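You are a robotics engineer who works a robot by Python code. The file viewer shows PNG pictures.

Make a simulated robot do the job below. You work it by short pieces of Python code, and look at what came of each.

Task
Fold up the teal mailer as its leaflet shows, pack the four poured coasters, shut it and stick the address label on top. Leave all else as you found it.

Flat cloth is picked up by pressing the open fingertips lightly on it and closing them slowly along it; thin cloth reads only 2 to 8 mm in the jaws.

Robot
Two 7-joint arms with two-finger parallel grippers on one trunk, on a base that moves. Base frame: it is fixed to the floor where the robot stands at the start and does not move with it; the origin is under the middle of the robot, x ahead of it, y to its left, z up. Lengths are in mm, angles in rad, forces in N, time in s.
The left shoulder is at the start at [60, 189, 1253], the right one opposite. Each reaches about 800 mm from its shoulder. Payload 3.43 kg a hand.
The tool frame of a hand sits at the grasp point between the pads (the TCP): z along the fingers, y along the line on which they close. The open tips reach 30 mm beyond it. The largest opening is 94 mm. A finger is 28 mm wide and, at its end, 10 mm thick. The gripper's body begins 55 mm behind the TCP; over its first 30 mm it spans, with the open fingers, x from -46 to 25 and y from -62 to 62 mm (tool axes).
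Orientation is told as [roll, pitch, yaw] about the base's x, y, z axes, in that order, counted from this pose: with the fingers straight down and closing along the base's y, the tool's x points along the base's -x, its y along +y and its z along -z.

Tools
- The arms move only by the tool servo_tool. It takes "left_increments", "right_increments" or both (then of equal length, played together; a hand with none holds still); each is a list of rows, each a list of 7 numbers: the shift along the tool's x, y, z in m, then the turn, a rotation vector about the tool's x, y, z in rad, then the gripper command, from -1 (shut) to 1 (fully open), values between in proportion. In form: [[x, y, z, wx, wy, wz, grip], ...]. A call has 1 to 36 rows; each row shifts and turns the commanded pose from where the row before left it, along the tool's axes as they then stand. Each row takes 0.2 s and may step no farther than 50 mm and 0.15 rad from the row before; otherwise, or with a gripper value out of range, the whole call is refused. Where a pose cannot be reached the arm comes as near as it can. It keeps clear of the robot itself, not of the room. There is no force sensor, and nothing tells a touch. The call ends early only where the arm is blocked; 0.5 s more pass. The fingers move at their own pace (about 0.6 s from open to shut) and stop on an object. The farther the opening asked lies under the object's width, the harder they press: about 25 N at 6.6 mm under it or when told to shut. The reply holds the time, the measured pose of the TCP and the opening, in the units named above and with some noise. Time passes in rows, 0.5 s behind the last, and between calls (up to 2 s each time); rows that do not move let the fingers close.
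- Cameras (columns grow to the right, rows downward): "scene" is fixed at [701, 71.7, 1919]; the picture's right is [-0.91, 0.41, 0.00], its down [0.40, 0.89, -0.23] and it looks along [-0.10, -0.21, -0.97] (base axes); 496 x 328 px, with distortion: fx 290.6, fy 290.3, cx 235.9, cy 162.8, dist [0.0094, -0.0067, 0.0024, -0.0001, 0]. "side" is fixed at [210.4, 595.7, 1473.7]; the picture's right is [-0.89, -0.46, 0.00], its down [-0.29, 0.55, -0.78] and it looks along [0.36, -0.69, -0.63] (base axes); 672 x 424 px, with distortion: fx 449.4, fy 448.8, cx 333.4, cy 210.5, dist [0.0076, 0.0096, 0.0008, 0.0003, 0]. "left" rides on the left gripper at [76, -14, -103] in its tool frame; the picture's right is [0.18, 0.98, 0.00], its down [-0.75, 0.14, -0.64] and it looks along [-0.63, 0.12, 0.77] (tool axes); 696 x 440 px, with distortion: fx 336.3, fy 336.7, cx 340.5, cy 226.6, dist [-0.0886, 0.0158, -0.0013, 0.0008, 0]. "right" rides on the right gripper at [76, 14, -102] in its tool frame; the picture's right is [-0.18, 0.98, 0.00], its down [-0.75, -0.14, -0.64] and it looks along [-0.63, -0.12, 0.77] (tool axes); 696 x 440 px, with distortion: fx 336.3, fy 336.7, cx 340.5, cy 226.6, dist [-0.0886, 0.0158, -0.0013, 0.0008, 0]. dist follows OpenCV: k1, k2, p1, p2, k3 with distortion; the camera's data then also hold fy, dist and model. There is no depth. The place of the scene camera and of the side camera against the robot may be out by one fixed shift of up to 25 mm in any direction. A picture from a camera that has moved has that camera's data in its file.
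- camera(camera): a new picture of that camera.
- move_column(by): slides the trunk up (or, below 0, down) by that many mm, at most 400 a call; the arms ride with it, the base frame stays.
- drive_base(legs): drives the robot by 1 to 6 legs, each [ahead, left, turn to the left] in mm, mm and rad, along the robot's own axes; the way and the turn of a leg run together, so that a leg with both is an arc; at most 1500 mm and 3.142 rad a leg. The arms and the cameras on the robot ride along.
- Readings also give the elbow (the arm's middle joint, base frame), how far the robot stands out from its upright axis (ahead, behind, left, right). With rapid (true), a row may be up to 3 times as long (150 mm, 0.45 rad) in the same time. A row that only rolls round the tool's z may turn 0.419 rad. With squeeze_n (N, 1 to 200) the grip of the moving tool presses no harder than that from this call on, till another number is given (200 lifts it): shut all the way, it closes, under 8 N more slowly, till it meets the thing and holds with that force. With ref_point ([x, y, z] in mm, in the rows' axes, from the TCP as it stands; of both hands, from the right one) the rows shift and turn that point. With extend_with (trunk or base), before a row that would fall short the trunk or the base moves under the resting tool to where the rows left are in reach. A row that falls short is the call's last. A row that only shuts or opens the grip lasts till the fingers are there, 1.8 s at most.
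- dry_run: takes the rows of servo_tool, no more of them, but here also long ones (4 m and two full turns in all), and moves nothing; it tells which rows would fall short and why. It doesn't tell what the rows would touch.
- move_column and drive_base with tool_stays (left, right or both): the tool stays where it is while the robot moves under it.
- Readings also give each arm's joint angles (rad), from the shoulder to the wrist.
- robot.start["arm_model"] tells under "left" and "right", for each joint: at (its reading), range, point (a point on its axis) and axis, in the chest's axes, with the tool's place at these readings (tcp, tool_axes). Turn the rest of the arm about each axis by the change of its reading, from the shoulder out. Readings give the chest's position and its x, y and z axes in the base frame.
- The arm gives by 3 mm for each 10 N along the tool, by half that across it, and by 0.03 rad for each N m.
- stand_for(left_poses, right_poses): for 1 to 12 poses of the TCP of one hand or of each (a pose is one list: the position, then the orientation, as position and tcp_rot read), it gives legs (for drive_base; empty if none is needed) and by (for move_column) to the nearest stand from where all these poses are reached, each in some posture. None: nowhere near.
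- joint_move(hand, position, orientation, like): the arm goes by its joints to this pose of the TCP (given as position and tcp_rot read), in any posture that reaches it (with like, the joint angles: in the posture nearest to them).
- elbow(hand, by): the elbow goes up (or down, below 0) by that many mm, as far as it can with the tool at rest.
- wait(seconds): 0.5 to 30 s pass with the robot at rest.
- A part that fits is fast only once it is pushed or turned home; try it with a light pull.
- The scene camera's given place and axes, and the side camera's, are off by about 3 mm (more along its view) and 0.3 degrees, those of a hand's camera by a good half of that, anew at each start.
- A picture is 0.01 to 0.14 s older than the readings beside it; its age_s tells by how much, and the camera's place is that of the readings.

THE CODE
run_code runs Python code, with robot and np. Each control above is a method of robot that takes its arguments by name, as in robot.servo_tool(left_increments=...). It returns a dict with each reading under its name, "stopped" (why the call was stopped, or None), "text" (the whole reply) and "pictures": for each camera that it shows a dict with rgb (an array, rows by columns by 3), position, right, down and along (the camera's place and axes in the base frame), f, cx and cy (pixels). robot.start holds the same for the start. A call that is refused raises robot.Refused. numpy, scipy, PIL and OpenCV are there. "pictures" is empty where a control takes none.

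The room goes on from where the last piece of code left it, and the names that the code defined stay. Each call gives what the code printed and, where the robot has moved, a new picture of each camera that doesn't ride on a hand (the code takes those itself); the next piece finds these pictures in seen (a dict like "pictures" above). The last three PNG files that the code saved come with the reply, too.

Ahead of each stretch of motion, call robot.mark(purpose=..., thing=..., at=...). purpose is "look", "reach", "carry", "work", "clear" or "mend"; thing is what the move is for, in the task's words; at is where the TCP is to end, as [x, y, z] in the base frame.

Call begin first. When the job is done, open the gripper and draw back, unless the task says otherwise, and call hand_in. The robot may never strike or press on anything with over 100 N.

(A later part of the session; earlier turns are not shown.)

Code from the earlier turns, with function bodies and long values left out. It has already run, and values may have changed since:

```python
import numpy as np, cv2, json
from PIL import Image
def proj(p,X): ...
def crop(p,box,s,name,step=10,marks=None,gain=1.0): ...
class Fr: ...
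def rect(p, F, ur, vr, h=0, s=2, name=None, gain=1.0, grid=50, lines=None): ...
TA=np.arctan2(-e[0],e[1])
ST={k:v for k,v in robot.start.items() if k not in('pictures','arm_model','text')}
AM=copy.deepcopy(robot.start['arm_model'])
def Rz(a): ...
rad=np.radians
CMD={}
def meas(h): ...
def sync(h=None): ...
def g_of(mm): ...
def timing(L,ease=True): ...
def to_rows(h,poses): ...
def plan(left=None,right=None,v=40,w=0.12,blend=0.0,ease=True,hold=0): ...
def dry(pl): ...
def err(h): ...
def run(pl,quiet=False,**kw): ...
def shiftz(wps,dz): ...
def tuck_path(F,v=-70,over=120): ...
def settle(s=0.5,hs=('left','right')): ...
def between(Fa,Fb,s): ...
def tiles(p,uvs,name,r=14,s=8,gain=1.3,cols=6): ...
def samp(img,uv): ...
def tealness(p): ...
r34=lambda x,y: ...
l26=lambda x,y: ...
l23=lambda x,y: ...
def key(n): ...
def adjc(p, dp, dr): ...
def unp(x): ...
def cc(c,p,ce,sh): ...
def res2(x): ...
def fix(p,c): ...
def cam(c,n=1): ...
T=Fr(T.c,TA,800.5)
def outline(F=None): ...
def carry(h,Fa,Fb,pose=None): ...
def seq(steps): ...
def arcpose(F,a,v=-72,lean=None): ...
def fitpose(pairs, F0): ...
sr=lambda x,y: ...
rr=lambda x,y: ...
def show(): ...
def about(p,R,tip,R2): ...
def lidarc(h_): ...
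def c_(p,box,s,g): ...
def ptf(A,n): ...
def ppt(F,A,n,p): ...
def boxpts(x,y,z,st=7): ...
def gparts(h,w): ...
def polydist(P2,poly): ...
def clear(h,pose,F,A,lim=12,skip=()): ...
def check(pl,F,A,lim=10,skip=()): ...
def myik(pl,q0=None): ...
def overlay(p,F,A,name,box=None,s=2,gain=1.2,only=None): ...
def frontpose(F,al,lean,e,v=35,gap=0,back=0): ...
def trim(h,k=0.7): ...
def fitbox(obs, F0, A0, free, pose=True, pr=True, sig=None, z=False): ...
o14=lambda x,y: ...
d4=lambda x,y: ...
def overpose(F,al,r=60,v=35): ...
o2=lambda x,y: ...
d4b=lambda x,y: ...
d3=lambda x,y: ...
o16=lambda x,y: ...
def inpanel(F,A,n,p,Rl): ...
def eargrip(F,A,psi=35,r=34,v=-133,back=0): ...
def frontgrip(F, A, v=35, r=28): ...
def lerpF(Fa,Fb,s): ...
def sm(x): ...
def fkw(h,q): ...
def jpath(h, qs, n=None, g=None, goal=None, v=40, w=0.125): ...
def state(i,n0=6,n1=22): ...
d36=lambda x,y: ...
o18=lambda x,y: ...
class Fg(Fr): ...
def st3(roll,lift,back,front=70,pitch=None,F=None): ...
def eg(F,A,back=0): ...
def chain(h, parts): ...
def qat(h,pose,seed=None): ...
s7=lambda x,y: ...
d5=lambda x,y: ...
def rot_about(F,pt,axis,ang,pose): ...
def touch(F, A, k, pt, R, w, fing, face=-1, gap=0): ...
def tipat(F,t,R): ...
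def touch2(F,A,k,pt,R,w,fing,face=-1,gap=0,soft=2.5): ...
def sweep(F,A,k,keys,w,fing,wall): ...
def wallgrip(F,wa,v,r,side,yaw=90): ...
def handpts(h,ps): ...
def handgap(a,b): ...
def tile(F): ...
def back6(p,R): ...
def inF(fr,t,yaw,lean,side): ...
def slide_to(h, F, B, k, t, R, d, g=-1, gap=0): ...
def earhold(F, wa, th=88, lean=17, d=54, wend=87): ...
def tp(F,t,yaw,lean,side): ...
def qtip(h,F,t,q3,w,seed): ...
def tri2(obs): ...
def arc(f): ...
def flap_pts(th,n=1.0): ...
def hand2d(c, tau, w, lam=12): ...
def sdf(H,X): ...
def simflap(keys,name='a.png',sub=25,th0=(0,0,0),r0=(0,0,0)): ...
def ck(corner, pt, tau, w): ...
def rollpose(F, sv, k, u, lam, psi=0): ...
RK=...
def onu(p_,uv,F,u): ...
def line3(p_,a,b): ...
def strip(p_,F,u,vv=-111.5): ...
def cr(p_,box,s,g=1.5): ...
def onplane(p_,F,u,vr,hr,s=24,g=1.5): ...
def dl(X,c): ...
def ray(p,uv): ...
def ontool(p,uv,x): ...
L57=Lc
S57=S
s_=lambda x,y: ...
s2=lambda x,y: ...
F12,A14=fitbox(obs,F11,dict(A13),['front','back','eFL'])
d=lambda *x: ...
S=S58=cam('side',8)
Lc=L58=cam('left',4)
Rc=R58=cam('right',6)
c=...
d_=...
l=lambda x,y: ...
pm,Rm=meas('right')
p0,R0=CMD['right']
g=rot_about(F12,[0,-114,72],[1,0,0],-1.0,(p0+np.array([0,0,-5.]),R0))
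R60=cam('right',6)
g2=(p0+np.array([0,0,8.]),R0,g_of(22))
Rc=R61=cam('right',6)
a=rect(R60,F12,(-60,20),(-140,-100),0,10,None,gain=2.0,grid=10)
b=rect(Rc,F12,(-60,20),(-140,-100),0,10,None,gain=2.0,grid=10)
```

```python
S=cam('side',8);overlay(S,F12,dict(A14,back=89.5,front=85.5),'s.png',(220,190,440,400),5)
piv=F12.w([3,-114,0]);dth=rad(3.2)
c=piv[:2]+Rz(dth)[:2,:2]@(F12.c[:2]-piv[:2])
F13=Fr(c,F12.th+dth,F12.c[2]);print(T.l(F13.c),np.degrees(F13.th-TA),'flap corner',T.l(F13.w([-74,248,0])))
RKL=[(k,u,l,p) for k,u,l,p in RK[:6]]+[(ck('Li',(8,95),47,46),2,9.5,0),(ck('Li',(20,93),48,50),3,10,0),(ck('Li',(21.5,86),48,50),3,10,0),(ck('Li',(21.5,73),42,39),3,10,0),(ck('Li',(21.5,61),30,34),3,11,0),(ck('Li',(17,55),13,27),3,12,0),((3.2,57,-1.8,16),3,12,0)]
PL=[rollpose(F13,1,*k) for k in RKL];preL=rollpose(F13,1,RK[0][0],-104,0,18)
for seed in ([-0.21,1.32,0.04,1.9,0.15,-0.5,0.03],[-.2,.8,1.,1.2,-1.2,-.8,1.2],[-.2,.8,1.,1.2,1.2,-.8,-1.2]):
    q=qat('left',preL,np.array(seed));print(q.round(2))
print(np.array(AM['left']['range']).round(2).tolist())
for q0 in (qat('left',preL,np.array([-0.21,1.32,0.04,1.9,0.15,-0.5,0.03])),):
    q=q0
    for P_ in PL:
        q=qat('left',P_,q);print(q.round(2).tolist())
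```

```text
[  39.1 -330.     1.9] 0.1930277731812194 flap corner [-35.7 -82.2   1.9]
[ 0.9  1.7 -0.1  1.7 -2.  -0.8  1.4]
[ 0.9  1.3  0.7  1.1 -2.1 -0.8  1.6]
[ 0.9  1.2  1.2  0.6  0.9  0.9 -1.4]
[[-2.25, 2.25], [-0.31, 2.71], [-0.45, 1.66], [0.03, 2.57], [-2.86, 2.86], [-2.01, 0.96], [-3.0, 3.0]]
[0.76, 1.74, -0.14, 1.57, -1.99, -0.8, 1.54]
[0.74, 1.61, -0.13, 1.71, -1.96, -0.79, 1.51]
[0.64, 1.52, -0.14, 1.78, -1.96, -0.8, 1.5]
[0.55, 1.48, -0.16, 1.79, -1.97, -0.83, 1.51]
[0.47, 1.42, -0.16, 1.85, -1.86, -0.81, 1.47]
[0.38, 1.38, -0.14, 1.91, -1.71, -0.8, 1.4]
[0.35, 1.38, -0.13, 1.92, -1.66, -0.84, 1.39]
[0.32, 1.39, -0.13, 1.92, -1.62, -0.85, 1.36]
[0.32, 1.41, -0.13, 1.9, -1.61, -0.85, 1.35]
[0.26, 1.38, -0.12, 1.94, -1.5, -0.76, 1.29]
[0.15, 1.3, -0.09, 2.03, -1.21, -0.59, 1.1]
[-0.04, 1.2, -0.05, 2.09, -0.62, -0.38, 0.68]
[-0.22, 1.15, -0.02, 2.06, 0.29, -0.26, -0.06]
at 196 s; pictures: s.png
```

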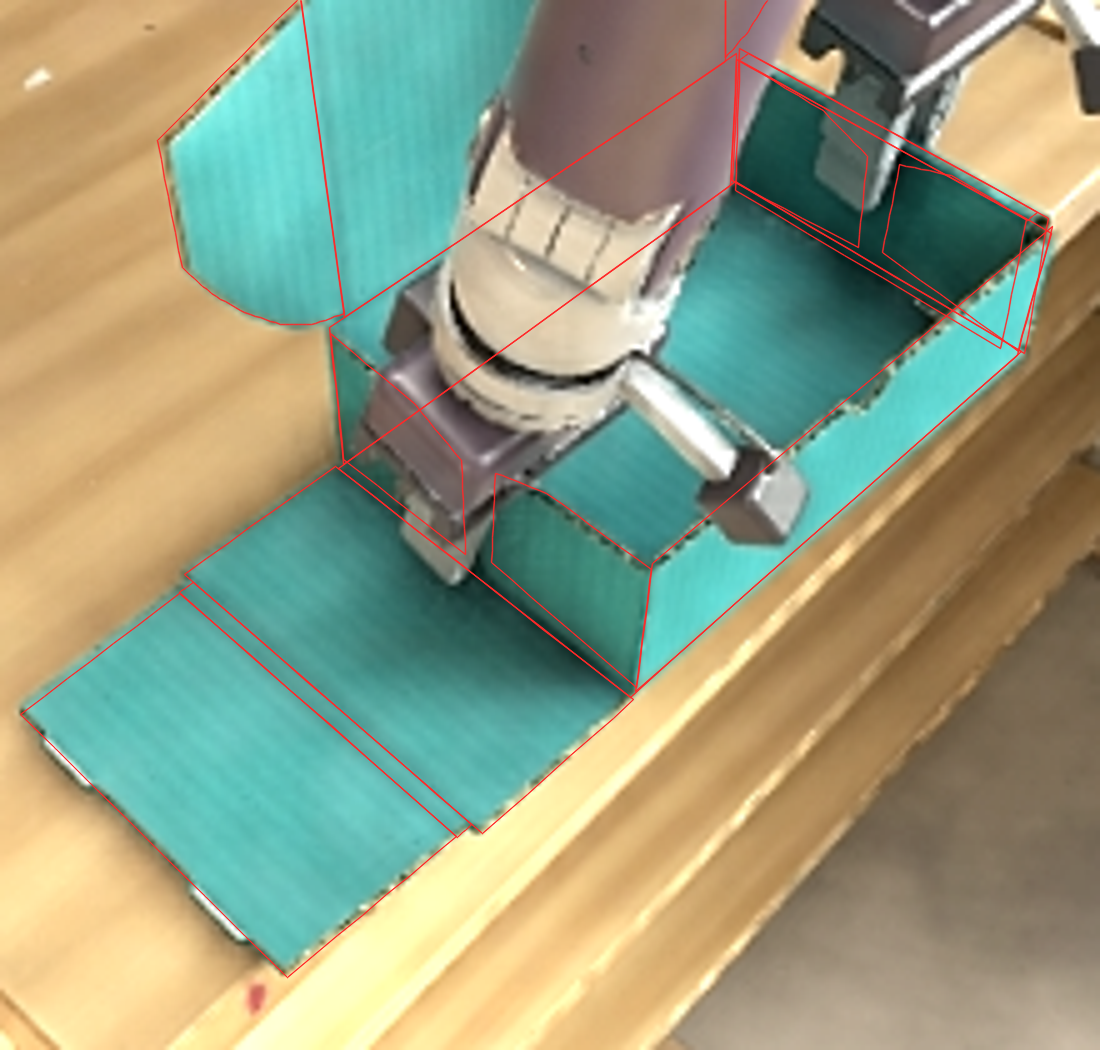

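```python
q0=np.array(ST['left_joint angles']);qe=qat('left',preL,np.array([.9,1.45,.4,1.35,-2.05,-.8,1.5]));print(qe.round(2))
q1=qtip('left',F12,np.array([0,116.5,55.]),1.42,(-1.15,.0,1.25),q0)
q2=qtip('left',F12,np.array([-14,122,100.]),1.2,(-1.25,-.1,1.27),q1)
q3=qtip('left',F12,np.array([-75,190,85.]),.8,(-1.7,-.5,1.38),q2)
q4=qtip('left',F13,np.array([-110,245,18.]),.55,(-2.0,-.76,1.48),q3)
for q in (q1,q2,q3,q4): p,R=fkw('left',q);print(q.round(2),(F12.R.T@R)[:,2].round(2),(F12.R.T@R)[:,1].round(2))
def LP():
    a=[(CMD['left'][0]+np.array([0,0,3.]),CMD['left'][1],g_of(28))]
    return a
ps=chain('left',[LP,lambda:jpath('left',[q0,q1,q2,q3,q4,qe],g=-1,goal=preL)])
n=len(ps);print(n)
gR=(CMD['right'][0]+F12.R@np.array([0,-.8,5.5]),CMD['right'][1],-1)
rs=[gR]*6+[(*carry('right',F12,lerpF(F12,F13,sm(s)),gR[:2]),-1) for s in np.linspace(0,1,6)[1:]];rs+=[rs[-1]]*(n-len(rs))
pl={'left':ps,'right':rs}
Fs=[F12]*6+[lerpF(F12,F13,sm(s)) for s in np.linspace(0,1,6)[1:]]+[F13]*(n-11)
A15=dict(A14,back=89.5,front=85.5,eFL=83,eBL=88)
check({'left':ps},Fs,A15,lim=9);dry(pl);myik({'left':ps})
print([(F12.l(p+R[:,2]*29.5).round(0).tolist(),round((g+1)*47)) for p,R,g in ps])
```

```text
[ 0.9  1.5  0.4  1.3 -2.  -0.8  1.5]
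[-0.2  0.4  1.4  1.  -1.1  0.   1.2] [ 0.3 -0.  -1. ] [ 0.  1. -0.]
[-0.1  0.3  1.2  1.4 -1.2 -0.1  1.3] [ 0.2 -0.1 -1. ] [ 0.1  1.  -0.1]
[ 0.4  0.7  0.8  1.6 -1.7 -0.5  1.4] [ 0.2 -0.5 -0.9] [-0.1  0.9 -0.5]
[ 0.8  1.2  0.6  1.5 -2.  -0.8  1.5] [ 0.3 -0.7 -0.7] [-0.3  0.6 -0.7]
rows needed 11.3
14
left 0 {'f+/eFL': 7.1, 'f+/oL': 6.2, 'f+/table': 8.1, 'f-/floor': 6.2, 'f-/table': 8.1}
left 1 {'f+/eFL': 6.8}
left 2 {'f+/eFL': 6.5}
14 rows; dry: every row is in reach
left min [-0.19, 0.06, 1.29, 0.47, -2.26, -0.94, 1.8] max [0.86, 1.16, 1.63, 1.12, -2.12, 0.05, 2.26] end [0.86, 1.16, 1.29, 0.47, -2.26, -0.93, 1.8] maxstep 0.22 bad []
[([11.0, 117.0, 11.0], 28), ([8.0, 117.0, 27.0], 28), ([-1.0, 117.0, 58.0], 28), ([-15.0, 120.0, 89.0], 28), ([-18.0, 137.0, 108.0], 28), ([-37.0, 159.0, 102.0], 26), ([-58.0, 174.0, 94.0], 21), ([-74.0, 188.0, 86.0], 15), ([-86.0, 206.0, 77.0], 8), ([-100.0, 222.0, 64.0], 2), ([-117.0, 234.0, 47.0], 0), ([-130.0, 238.0, 15.0], 0), ([-129.0, 243.0, -22.0], 0), ([-124.0, 248.0, -40.0], 0)]
at 196 s; pictures: scene, side
```

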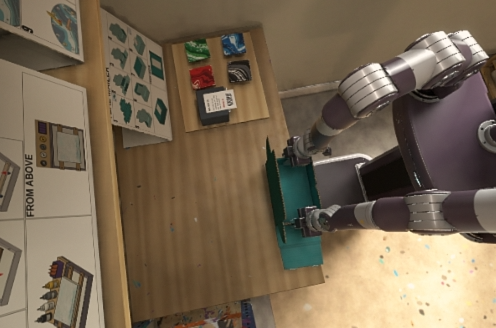

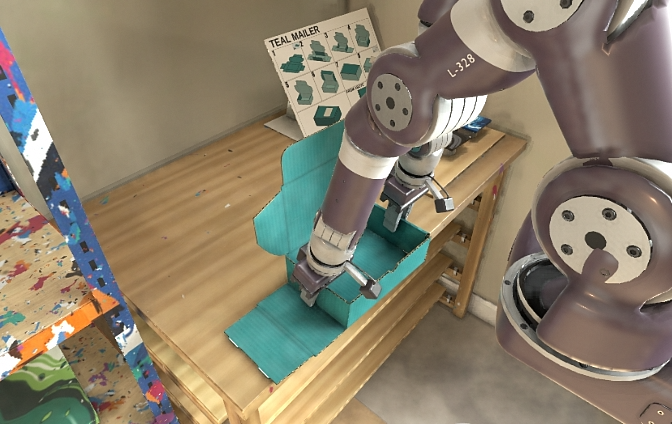

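```python
ps=[(p,R,max(g,g_of(33)) if i<5 else g) for i,(p,R,g) in enumerate(ps)];pl={'left':ps,'right':rs}
robot.mark(purpose='reach',thing='left side wall of the teal mailer',at=ps[-1][0].tolist())
run(pl,squeeze_n=200)
S=S62=cam('side',6);Lc=L62=cam('left',4);Rc=R62=cam('right',4)
overlay(S,F13,A15,'s.png',(200,190,440,410),5);overlay(Lc,F13,A15,'l.png',None,2,only=['oL','sL','iL','front','eFL','eBL','back'])
rect(Rc,F13,(-60,20),(-140,-100),0,8,'b.png',gain=2.0,grid=10);
```

```text
left err [-2.2 -0.6  3.1] [11.  36.  -2.4] open 0.0 q [0.84, 1.44, 0.45, 1.32, -2.06, -0.76, 1.53]
right err [-1.9  0.5  0.2] [-0.4 -2.6 -5.4] open 8.7 q [-0.26, 0.99, 0.31, 1.84, 0.39, -0.21, -0.12]
at 200 s; pictures: scene, side, s.png, l.png, b.png
```

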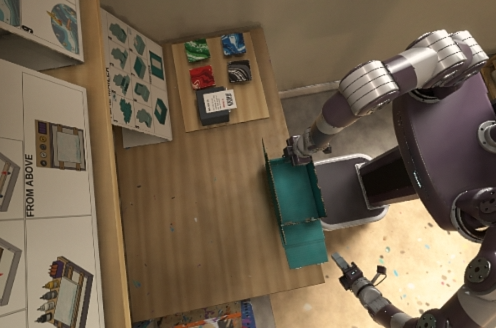

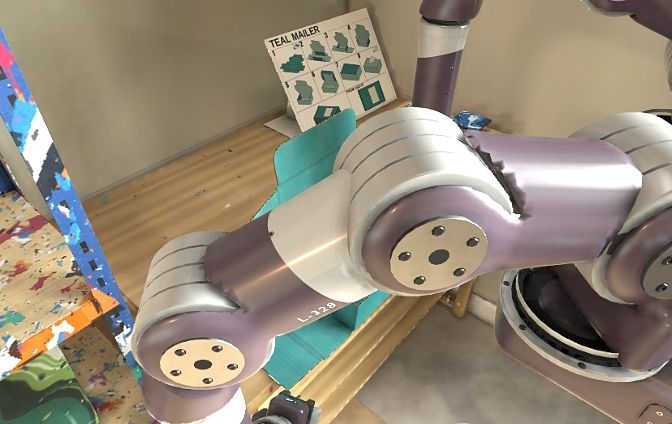

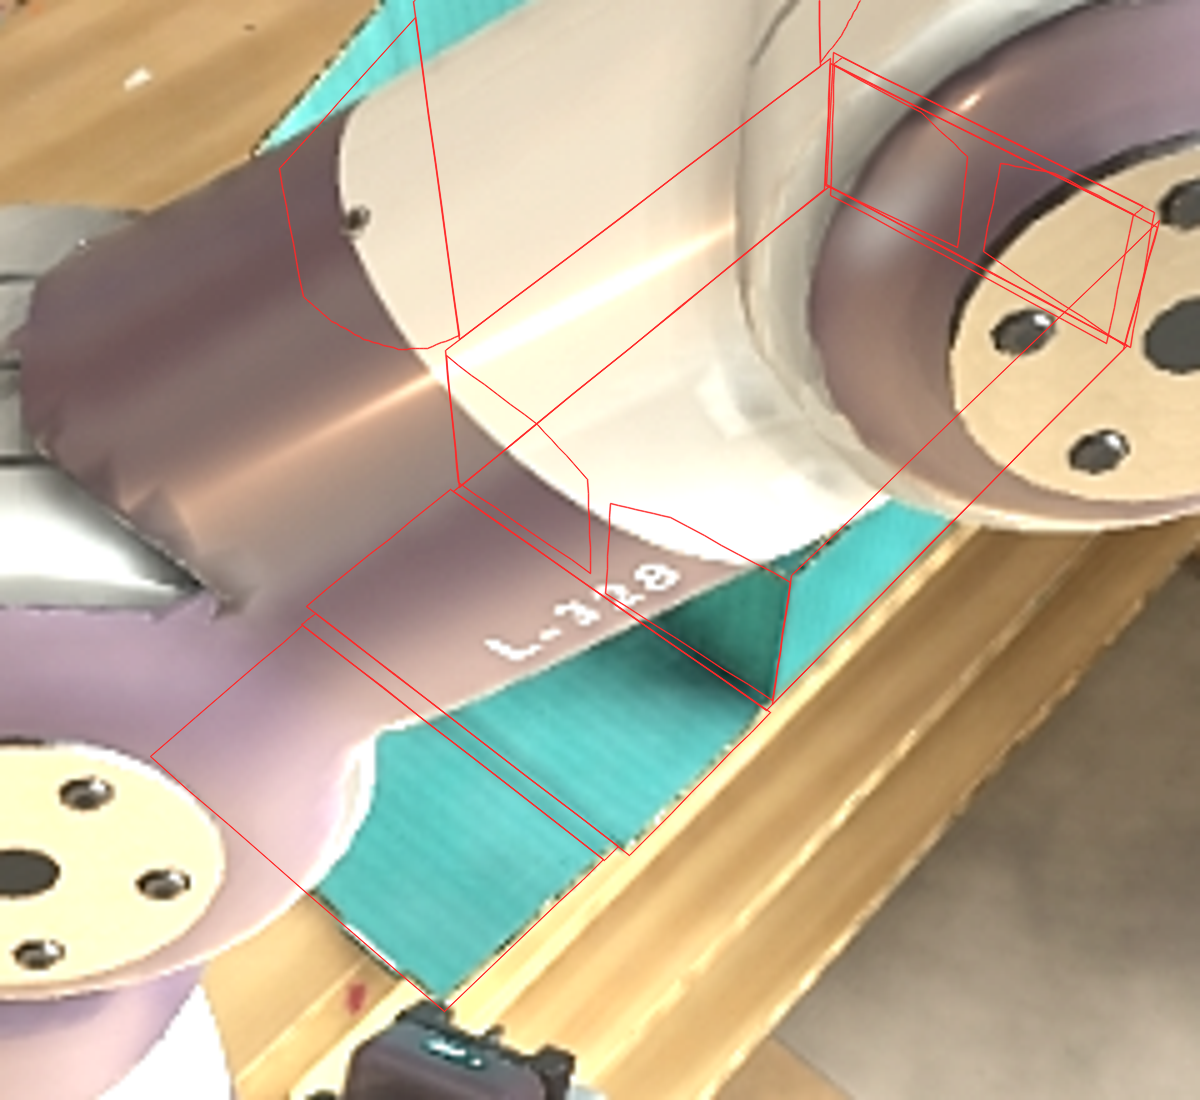

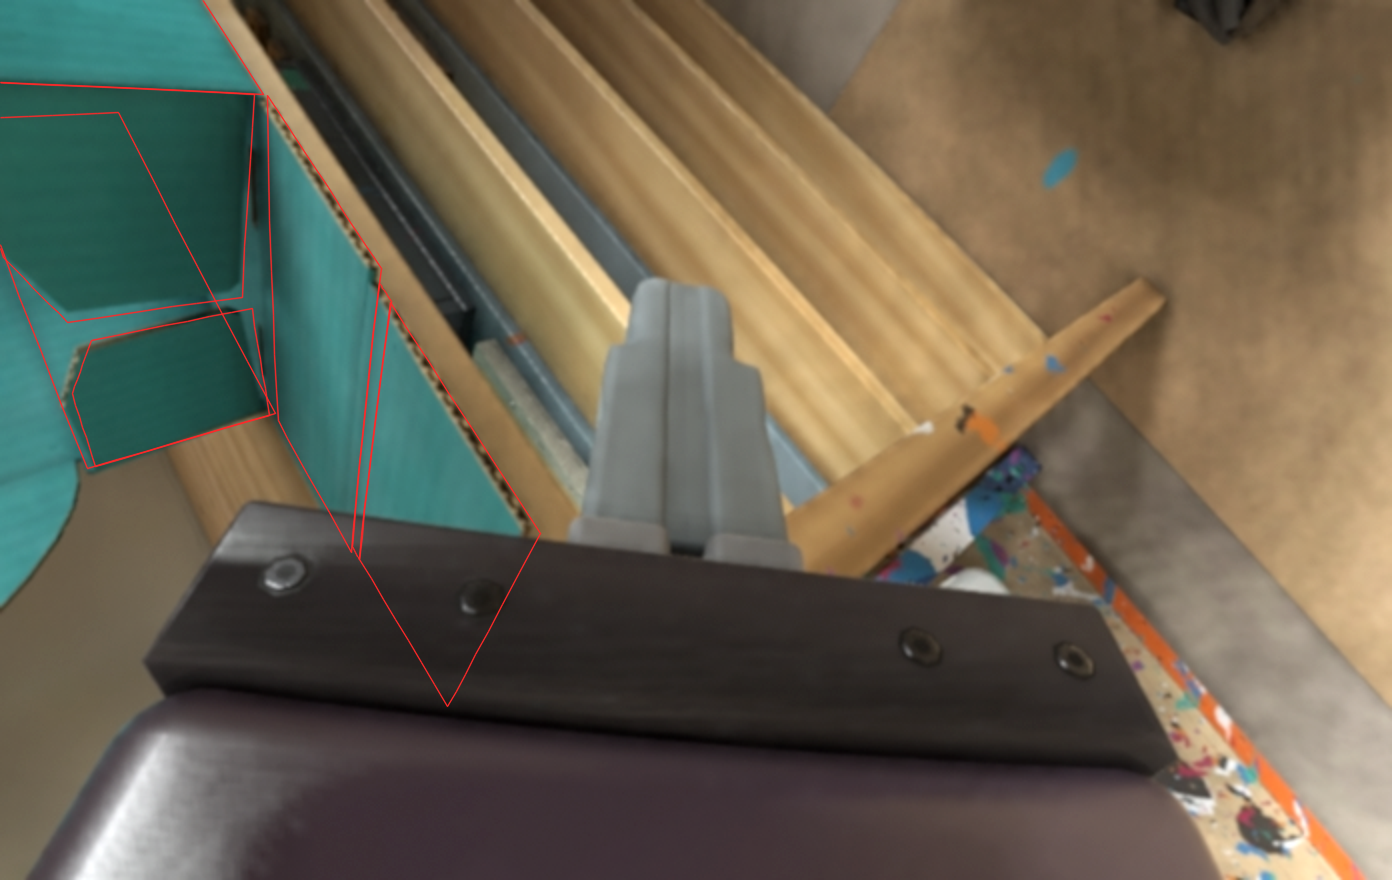

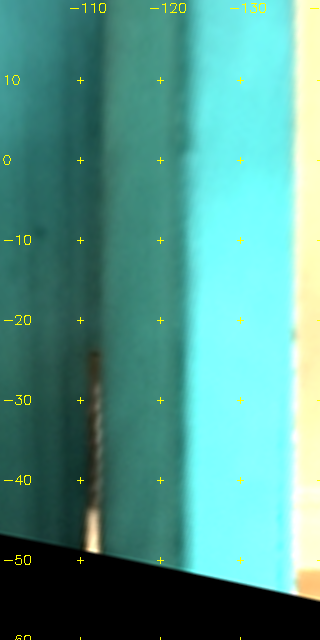

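```python
l=lambda x,y:np.array([x/2-.5,y/2-.5]);s_=lambda x,y:np.array([200+x/5-.5,190+y/5-.5])
obs=[(L62,'oL',(-78,190.3),l(374,270)),(L62,'iL',((-72.5,196.8),(-70.5,267.7)),l(520,521)),(L62,'floor',(-76.3,114),l(258,97)),(L62,'front',((-76.3,114),(-149.7,114)),l(20,85)),(L62,'back',(149,114),l(86,468)),(L62,'floor',(76.3,114),l(273,411)),
(L62,'eFL',(-133.3,185),l(64,312)),(L62,'eFL',(-82.8,184.5),l(240,287)),(L62,'eBL',(133.3,185),l(80,347)),(L62,'eBL',(82.8,184.5),l(240,309)),
(S62,'iL',(-70.5,267.7),s_(440,1000)),(S62,'front',(-149.7,114),s_(788,578)),(S62,'oL',(-78,190.3),s_(625,848)),
(R62,'floor',(-24.5,-110),proj(R62,F13.w(np.array([[-24,-111.6,0]])))[0])]
F14,A16=fitbox(obs,F13,A15,['front','back','eFL','eBL'])
trim('left',.8)
PL=[rollpose(F14,1,*k) for k in RKL]
for P_ in PL[:3]: print(clear('left',P_,F14,A16,12))
print([ (round(F14.l(P_[0]+P_[1][:,2]*29.5)[0]),) for P_ in PL], 'edge u at v=248', F14.l(T.w([0,-82,0])))
```

```text
shift [ 1.1 -2.8  0. ] turn -0.46 {'front': 85.8, 'back': 86.8, 'eFL': 86.5, 'eBL': 88.2} res [ 1.2  0.1  1.9  1.6 -0.2  1.1  1.4  0.7 -0.3 -0.2  0.1 -0.  -1.9  0.6  0.3 -0.3 -0.   0.2  0.4  0.1  0.4 -2.   0.6 -0.2 -2.1 -0.2] T [  40.2 -332.8    1.9] -0.3
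{'f+/table': 10.0, 'f-/iL': 2.7, 'f-/table': 5.9, 'body/table': 9.6}
{'f+/iL': -0.6, 'f+/table': 5.3, 'f-/iL': -0.6, 'f-/table': 5.3}
{}
[(-61,), (-60,), (-42,), (-20,), (-6,), (0,), (2,), (3,), (3,), (3,), (3,), (3,), (3,)] edge u at v=248 [-41.3 250.6  -1.9]
at 200 s; pictures: none, as the robot has not moved
```

```python
k0=rollpose(F14,1,ck('Lo',(-134,-34),46,0),-61,0,18)
wps=[(*k0,22)]+[(*P_,20) for P_ in PL[1:6]]+[(*P_,10) for P_ in PL[6:8]]
pl=plan(left=wps,v=20,w=.1,blend=.35);dry(pl);myik(pl)
check({'left':pl['left'][:9]},F14,A16,lim=4,skip=('oL','sL','iL'))
print('gap',min(handgap(p,(*CMD['right'],-1)) for p in pl['left'][-3:]))
robot.mark(purpose='work',thing='left side wall of the teal mailer (raise and roll over)',at=pl['left'][-1][0].tolist())
run(pl)
Lc=L63=cam('left',4);S=cam('side',3);Rc=cam('right',2)
Image.fromarray(np.clip(np.asarray(Lc['rgb'],float)*1.3,0,255).astype(np.uint8)).resize((1392,880),Image.BICUBIC).save('l.png')
Image.fromarray(np.asarray(Rc['rgb']).astype(np.uint8)).save('r.png')
```

```text
16 rows; dry: every row is in reach
left min [0.31, 1.07, 0.38, 1.24, -2.05, -0.86, 1.46] max [0.82, 1.48, 0.5, 1.54, -1.68, -0.78, 1.61] end [0.31, 1.08, 0.5, 1.53, -1.68, -0.86, 1.46] maxstep 0.08 bad []
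left 3 {'f-/table': 3.6}
gap 145.8
left err [2.4 0.  3. ] [-0.3  2.5 -5.3] open 49.3 q [0.31, 1.08, 0.48, 1.54, -1.7, -0.86, 1.48]
right err [-3.7 -0.8  0.1] [ 1.5  1.1 -5.2] open 8.7 q [-0.26, 0.99, 0.31, 1.84, 0.38, -0.21, -0.13]
at 204 s; pictures: scene, side, l.png, r.png
```

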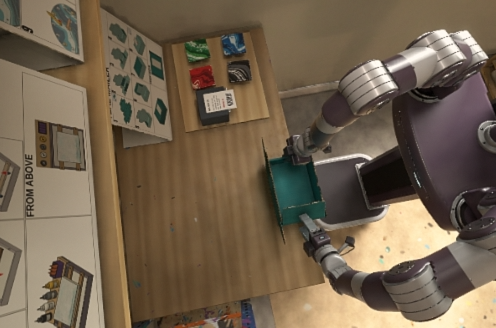

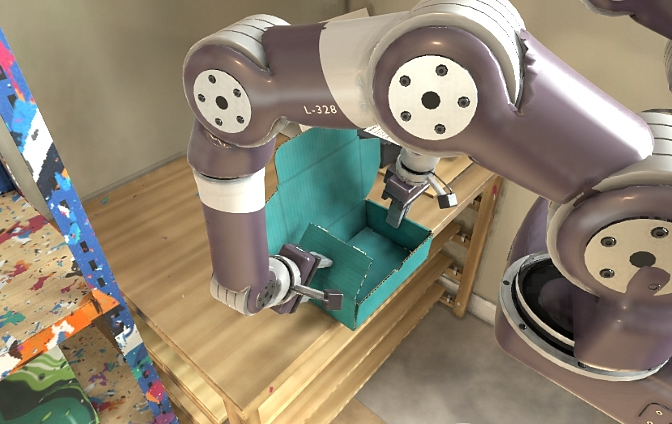

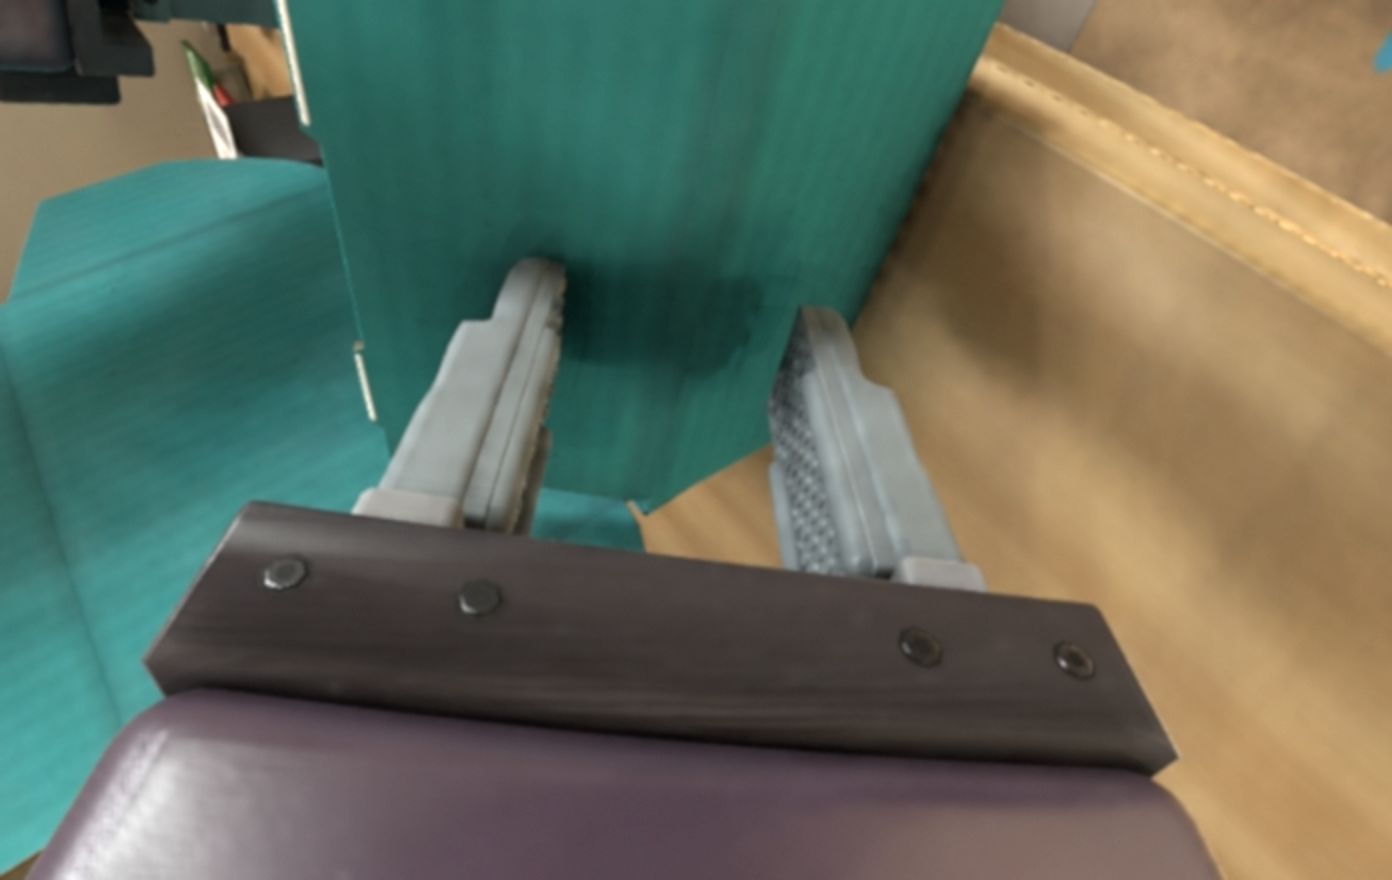

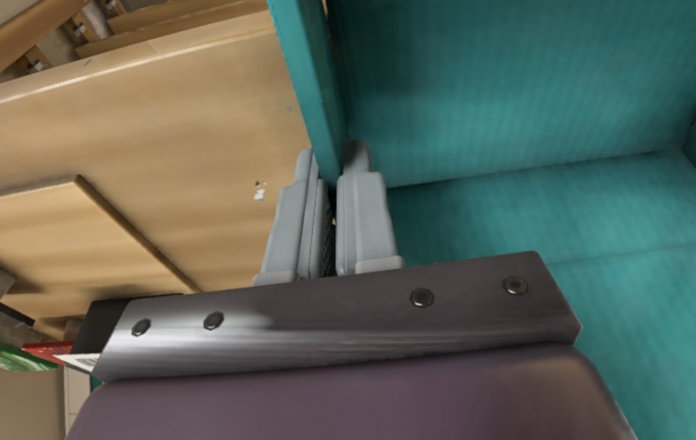

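```python
S=S63=cam('side',8);C=cam('scene',8)
B=dict(A16,oL=92,sL=15,iL=22)
overlay(S,F14,B,'s.png',(280,200,440,340),7,only=['oL','sL','iL','front','eFL','eBL','back','floor'])
overlay(L63,F14,B,'l.png',None,2,only=['oL','sL','iL','back'])
crop(C,(255,140,345,250),8,'c.png',gain=1.6)
```

```text
at 204 s; pictures: s.png, l.png, c.png
```

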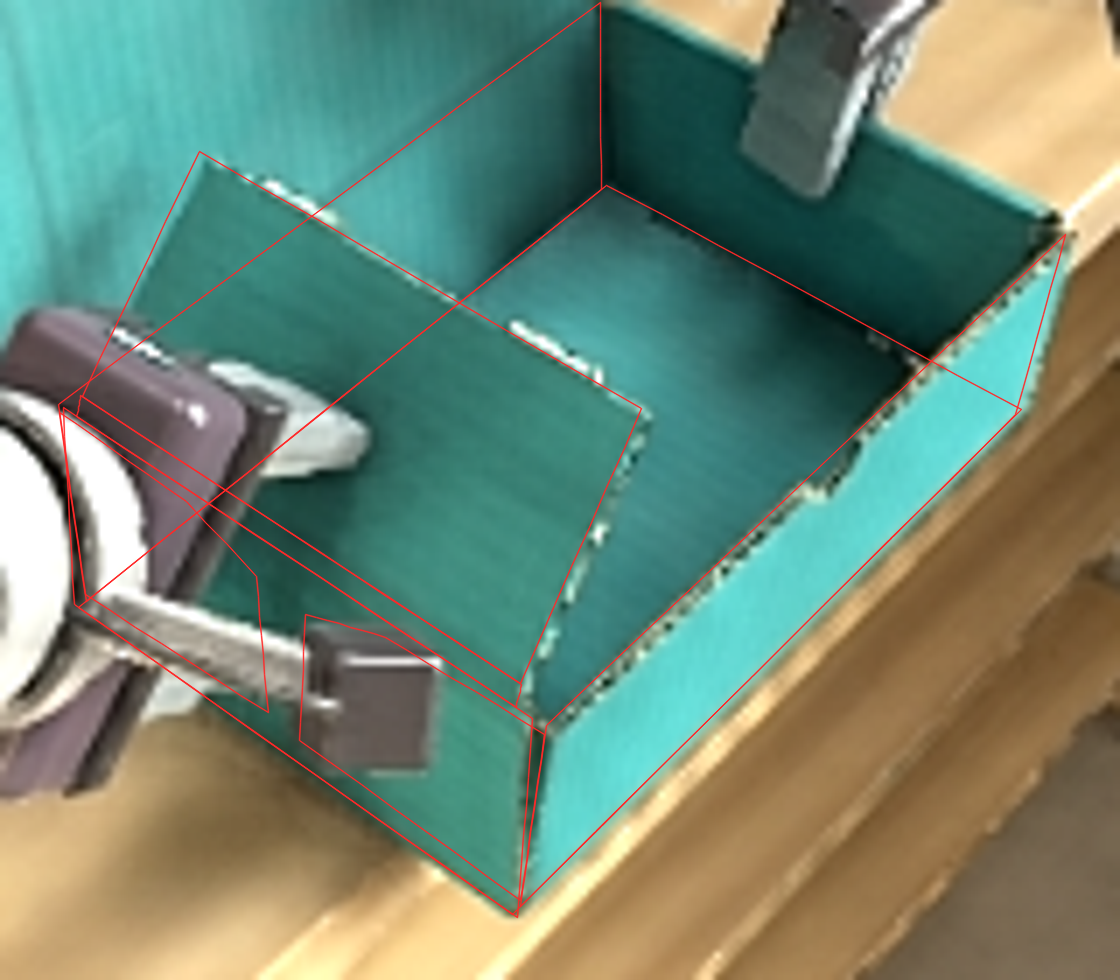

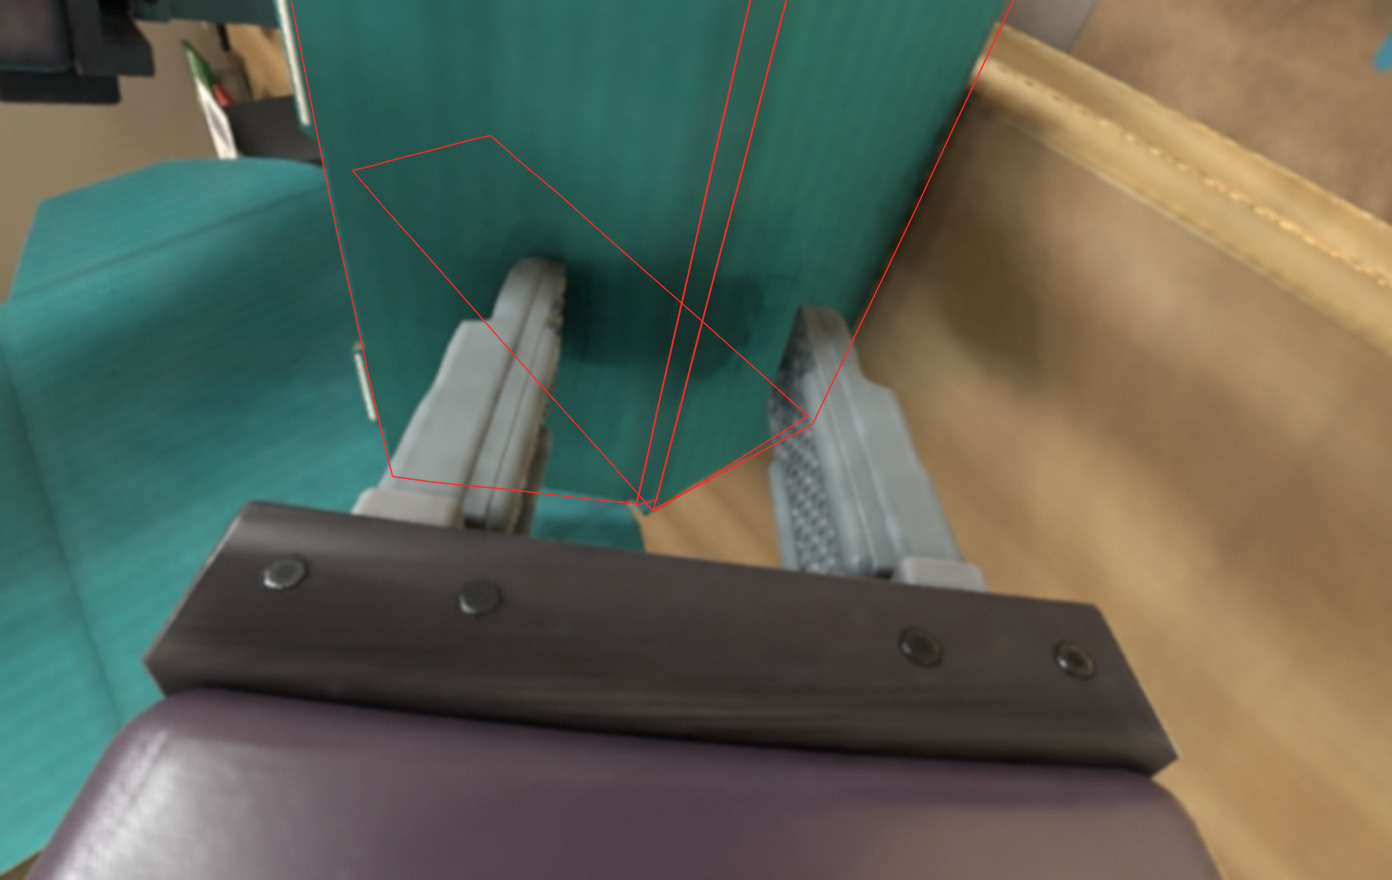

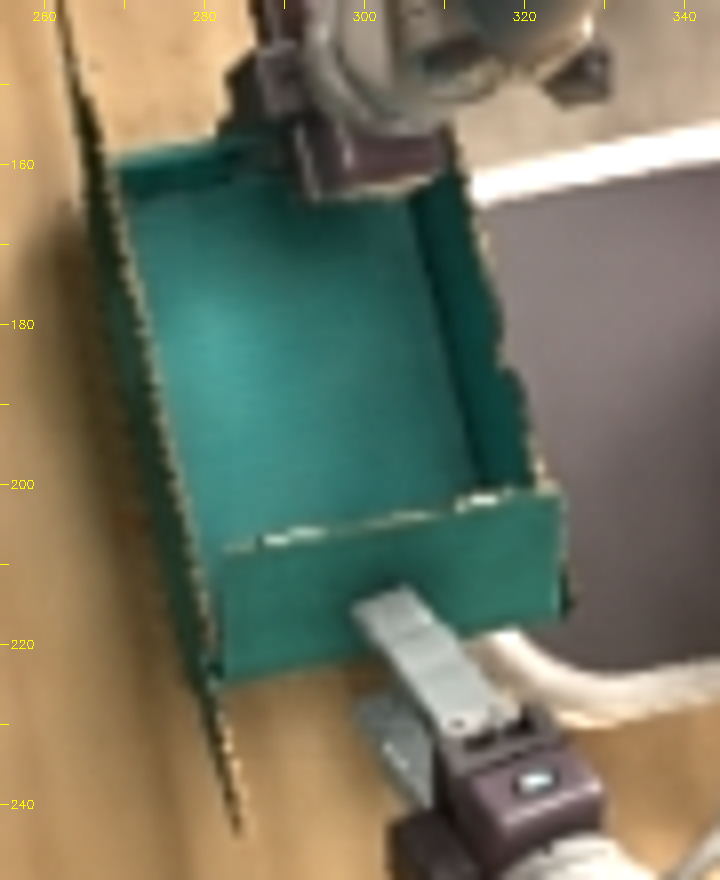

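```python
pl=plan(left=[(*P_,8) for P_ in PL[8:10]],v=8,w=.07,blend=.3)
robot.mark(purpose='work',thing='left side wall of the teal mailer (roll over)',at=pl['left'][-1][0].tolist())
run(pl)
Lc=L64=cam('left',4);S=S64=cam('side',6);Rc=R64=cam('right',6)
B=dict(A16,oL=90,sL=38,iL=52,eFL=90,eBL=90)
overlay(S,F14,B,'s.png',(280,200,440,340),7,only=['oL','sL','iL','front','eFL','eBL','back','floor'])
overlay(Lc,F14,B,'l.png',None,2,only=['oL','sL','iL','back'])
overlay(Rc,F14,B,'r.png',(560,0,696,240),4,gain=1.8,only=['eBL','eFL','back','floor'])
```

```text
left err [ 1.6 -0.9  3.8] [-10.2   9.7   3.2] open 39.5 q [0.26, 1.06, 0.51, 1.55, -1.61, -0.77, 1.44]
right err [-3.3 -0.5  0.4] [ 2.7 -2.3 -5.8] open 8.6 q [-0.26, 0.99, 0.31, 1.84, 0.39, -0.21, -0.13]
at 205 s; pictures: scene, side, s.png, l.png, r.png
```

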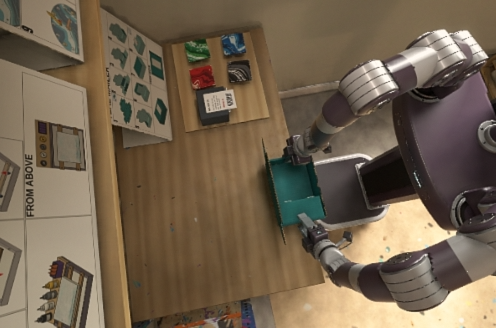

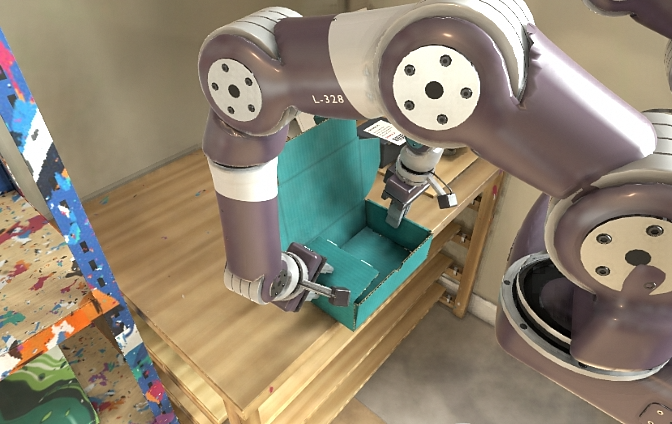

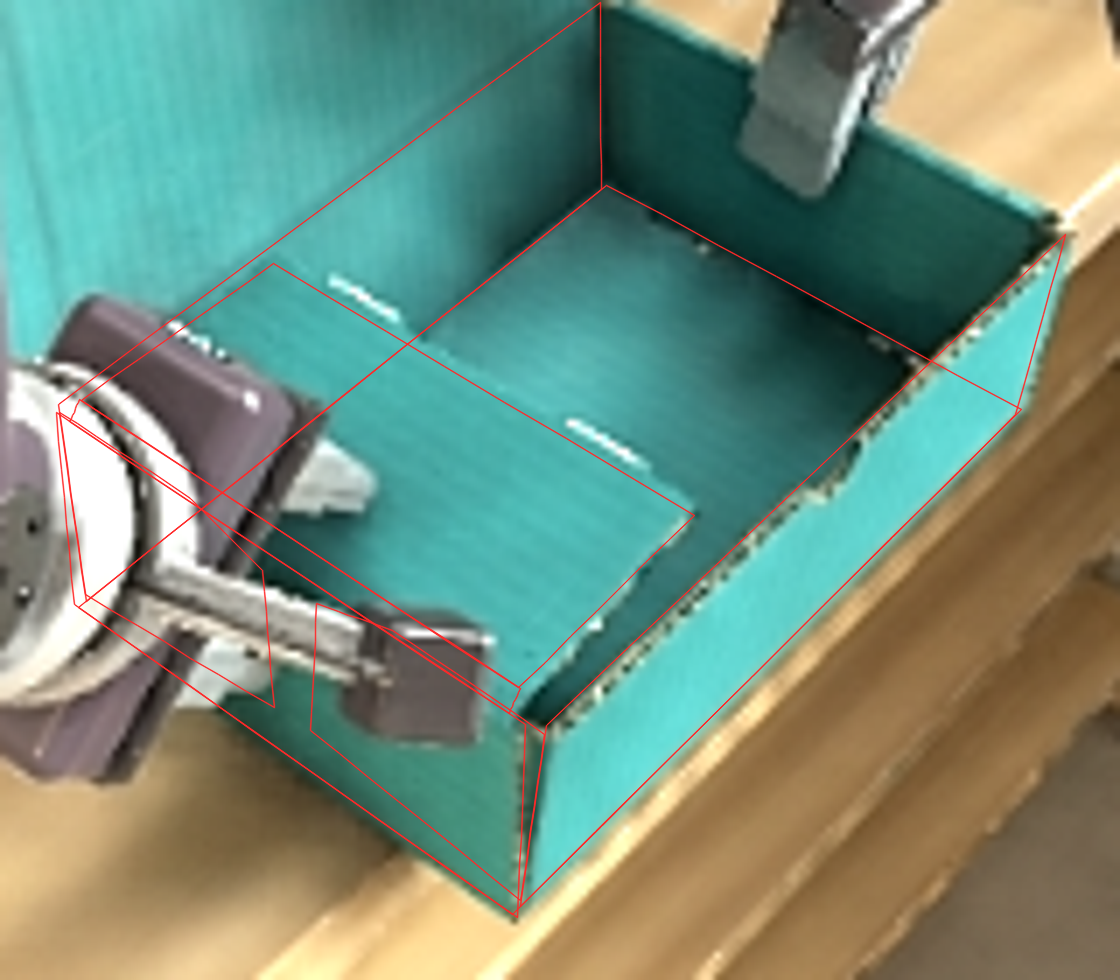

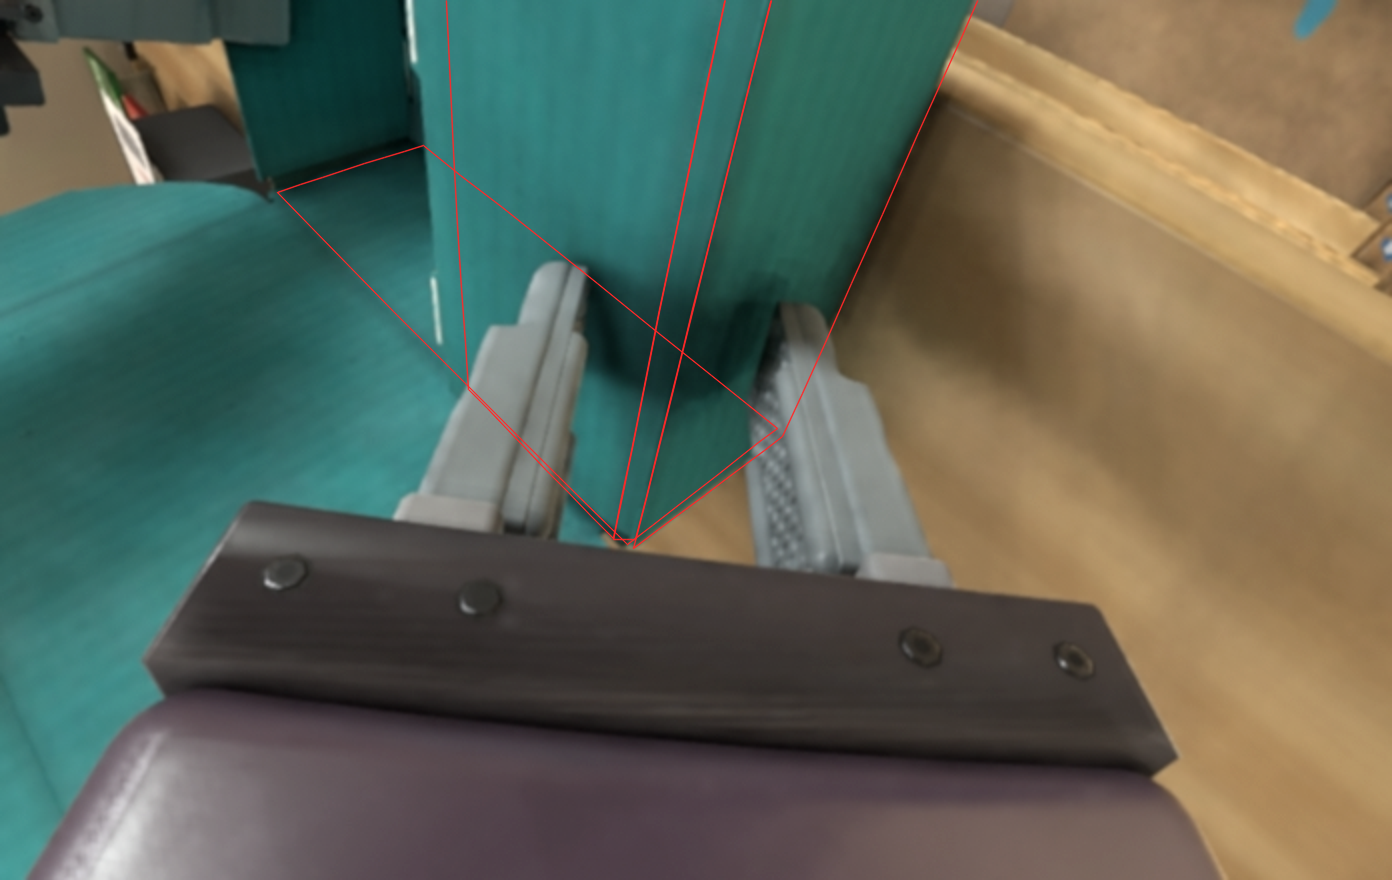

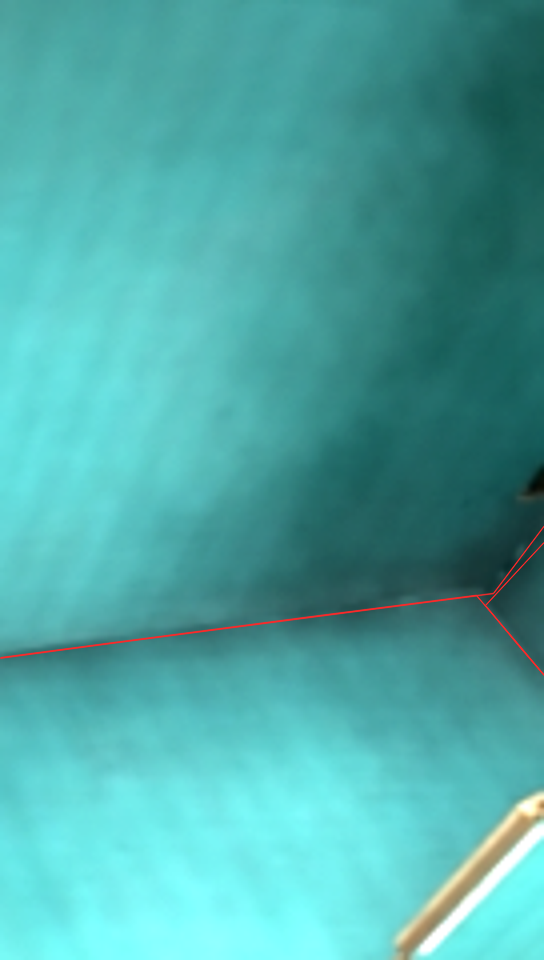

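```python
e=rollpose(F14,1,(3.0,55,-1.8,15),3,12)
pl=plan(left=[(*PL[10],9),(*PL[11],9),(*e,9)],v=9,w=.11,blend=.3);pl['left']+=[(e[0],e[1],-1)];dry(pl);myik(pl)
robot.mark(purpose='work',thing='left side wall of the teal mailer (roll down and press out against the ears)',at=e[0].tolist())
run(pl,squeeze_n=13)
Lc=L65=cam('left',8);print(F14.l(Lc['position']))
crop(Lc,(280,0,420,230),5,'a.png',gain=2.0)
rect(Lc,F14,(-70,20),(100,140),0,10,'b.png',gain=2.2,grid=10)
S=cam('side',6);overlay(S,F14,dict(A16,oL=90,sL=90,iL=90,eFL=90,eBL=90),'s.png',(280,200,440,340),7,only=['oL','sL','iL','front','back','floor']);
```

```text
9 rows; dry: every row is in reach
left min [-0.23, 0.42, 0.54, 1.04, -1.53, -0.7, 0.77] max [0.22, 1.02, 1.38, 1.6, -0.58, 0.13, 1.38] end [-0.23, 0.42, 1.38, 1.04, -0.59, 0.13, 0.81] maxstep 0.29 bad []
left err [ 0.6 -0.9  3.5] [-1.7  1.8  6.3] open 14.4 q [-0.23, 0.44, 1.32, 1.09, -0.67, 0.11, 0.9]
right err [-2.9 -0.2  0.5] [ 5.  -0.8 -1.4] open 8.6 q [-0.26, 0.98, 0.32, 1.84, 0.37, -0.21, -0.12]
[-96.4  94.7 172. ]
at 208 s; pictures: scene, side, a.png, b.png, s.png
```

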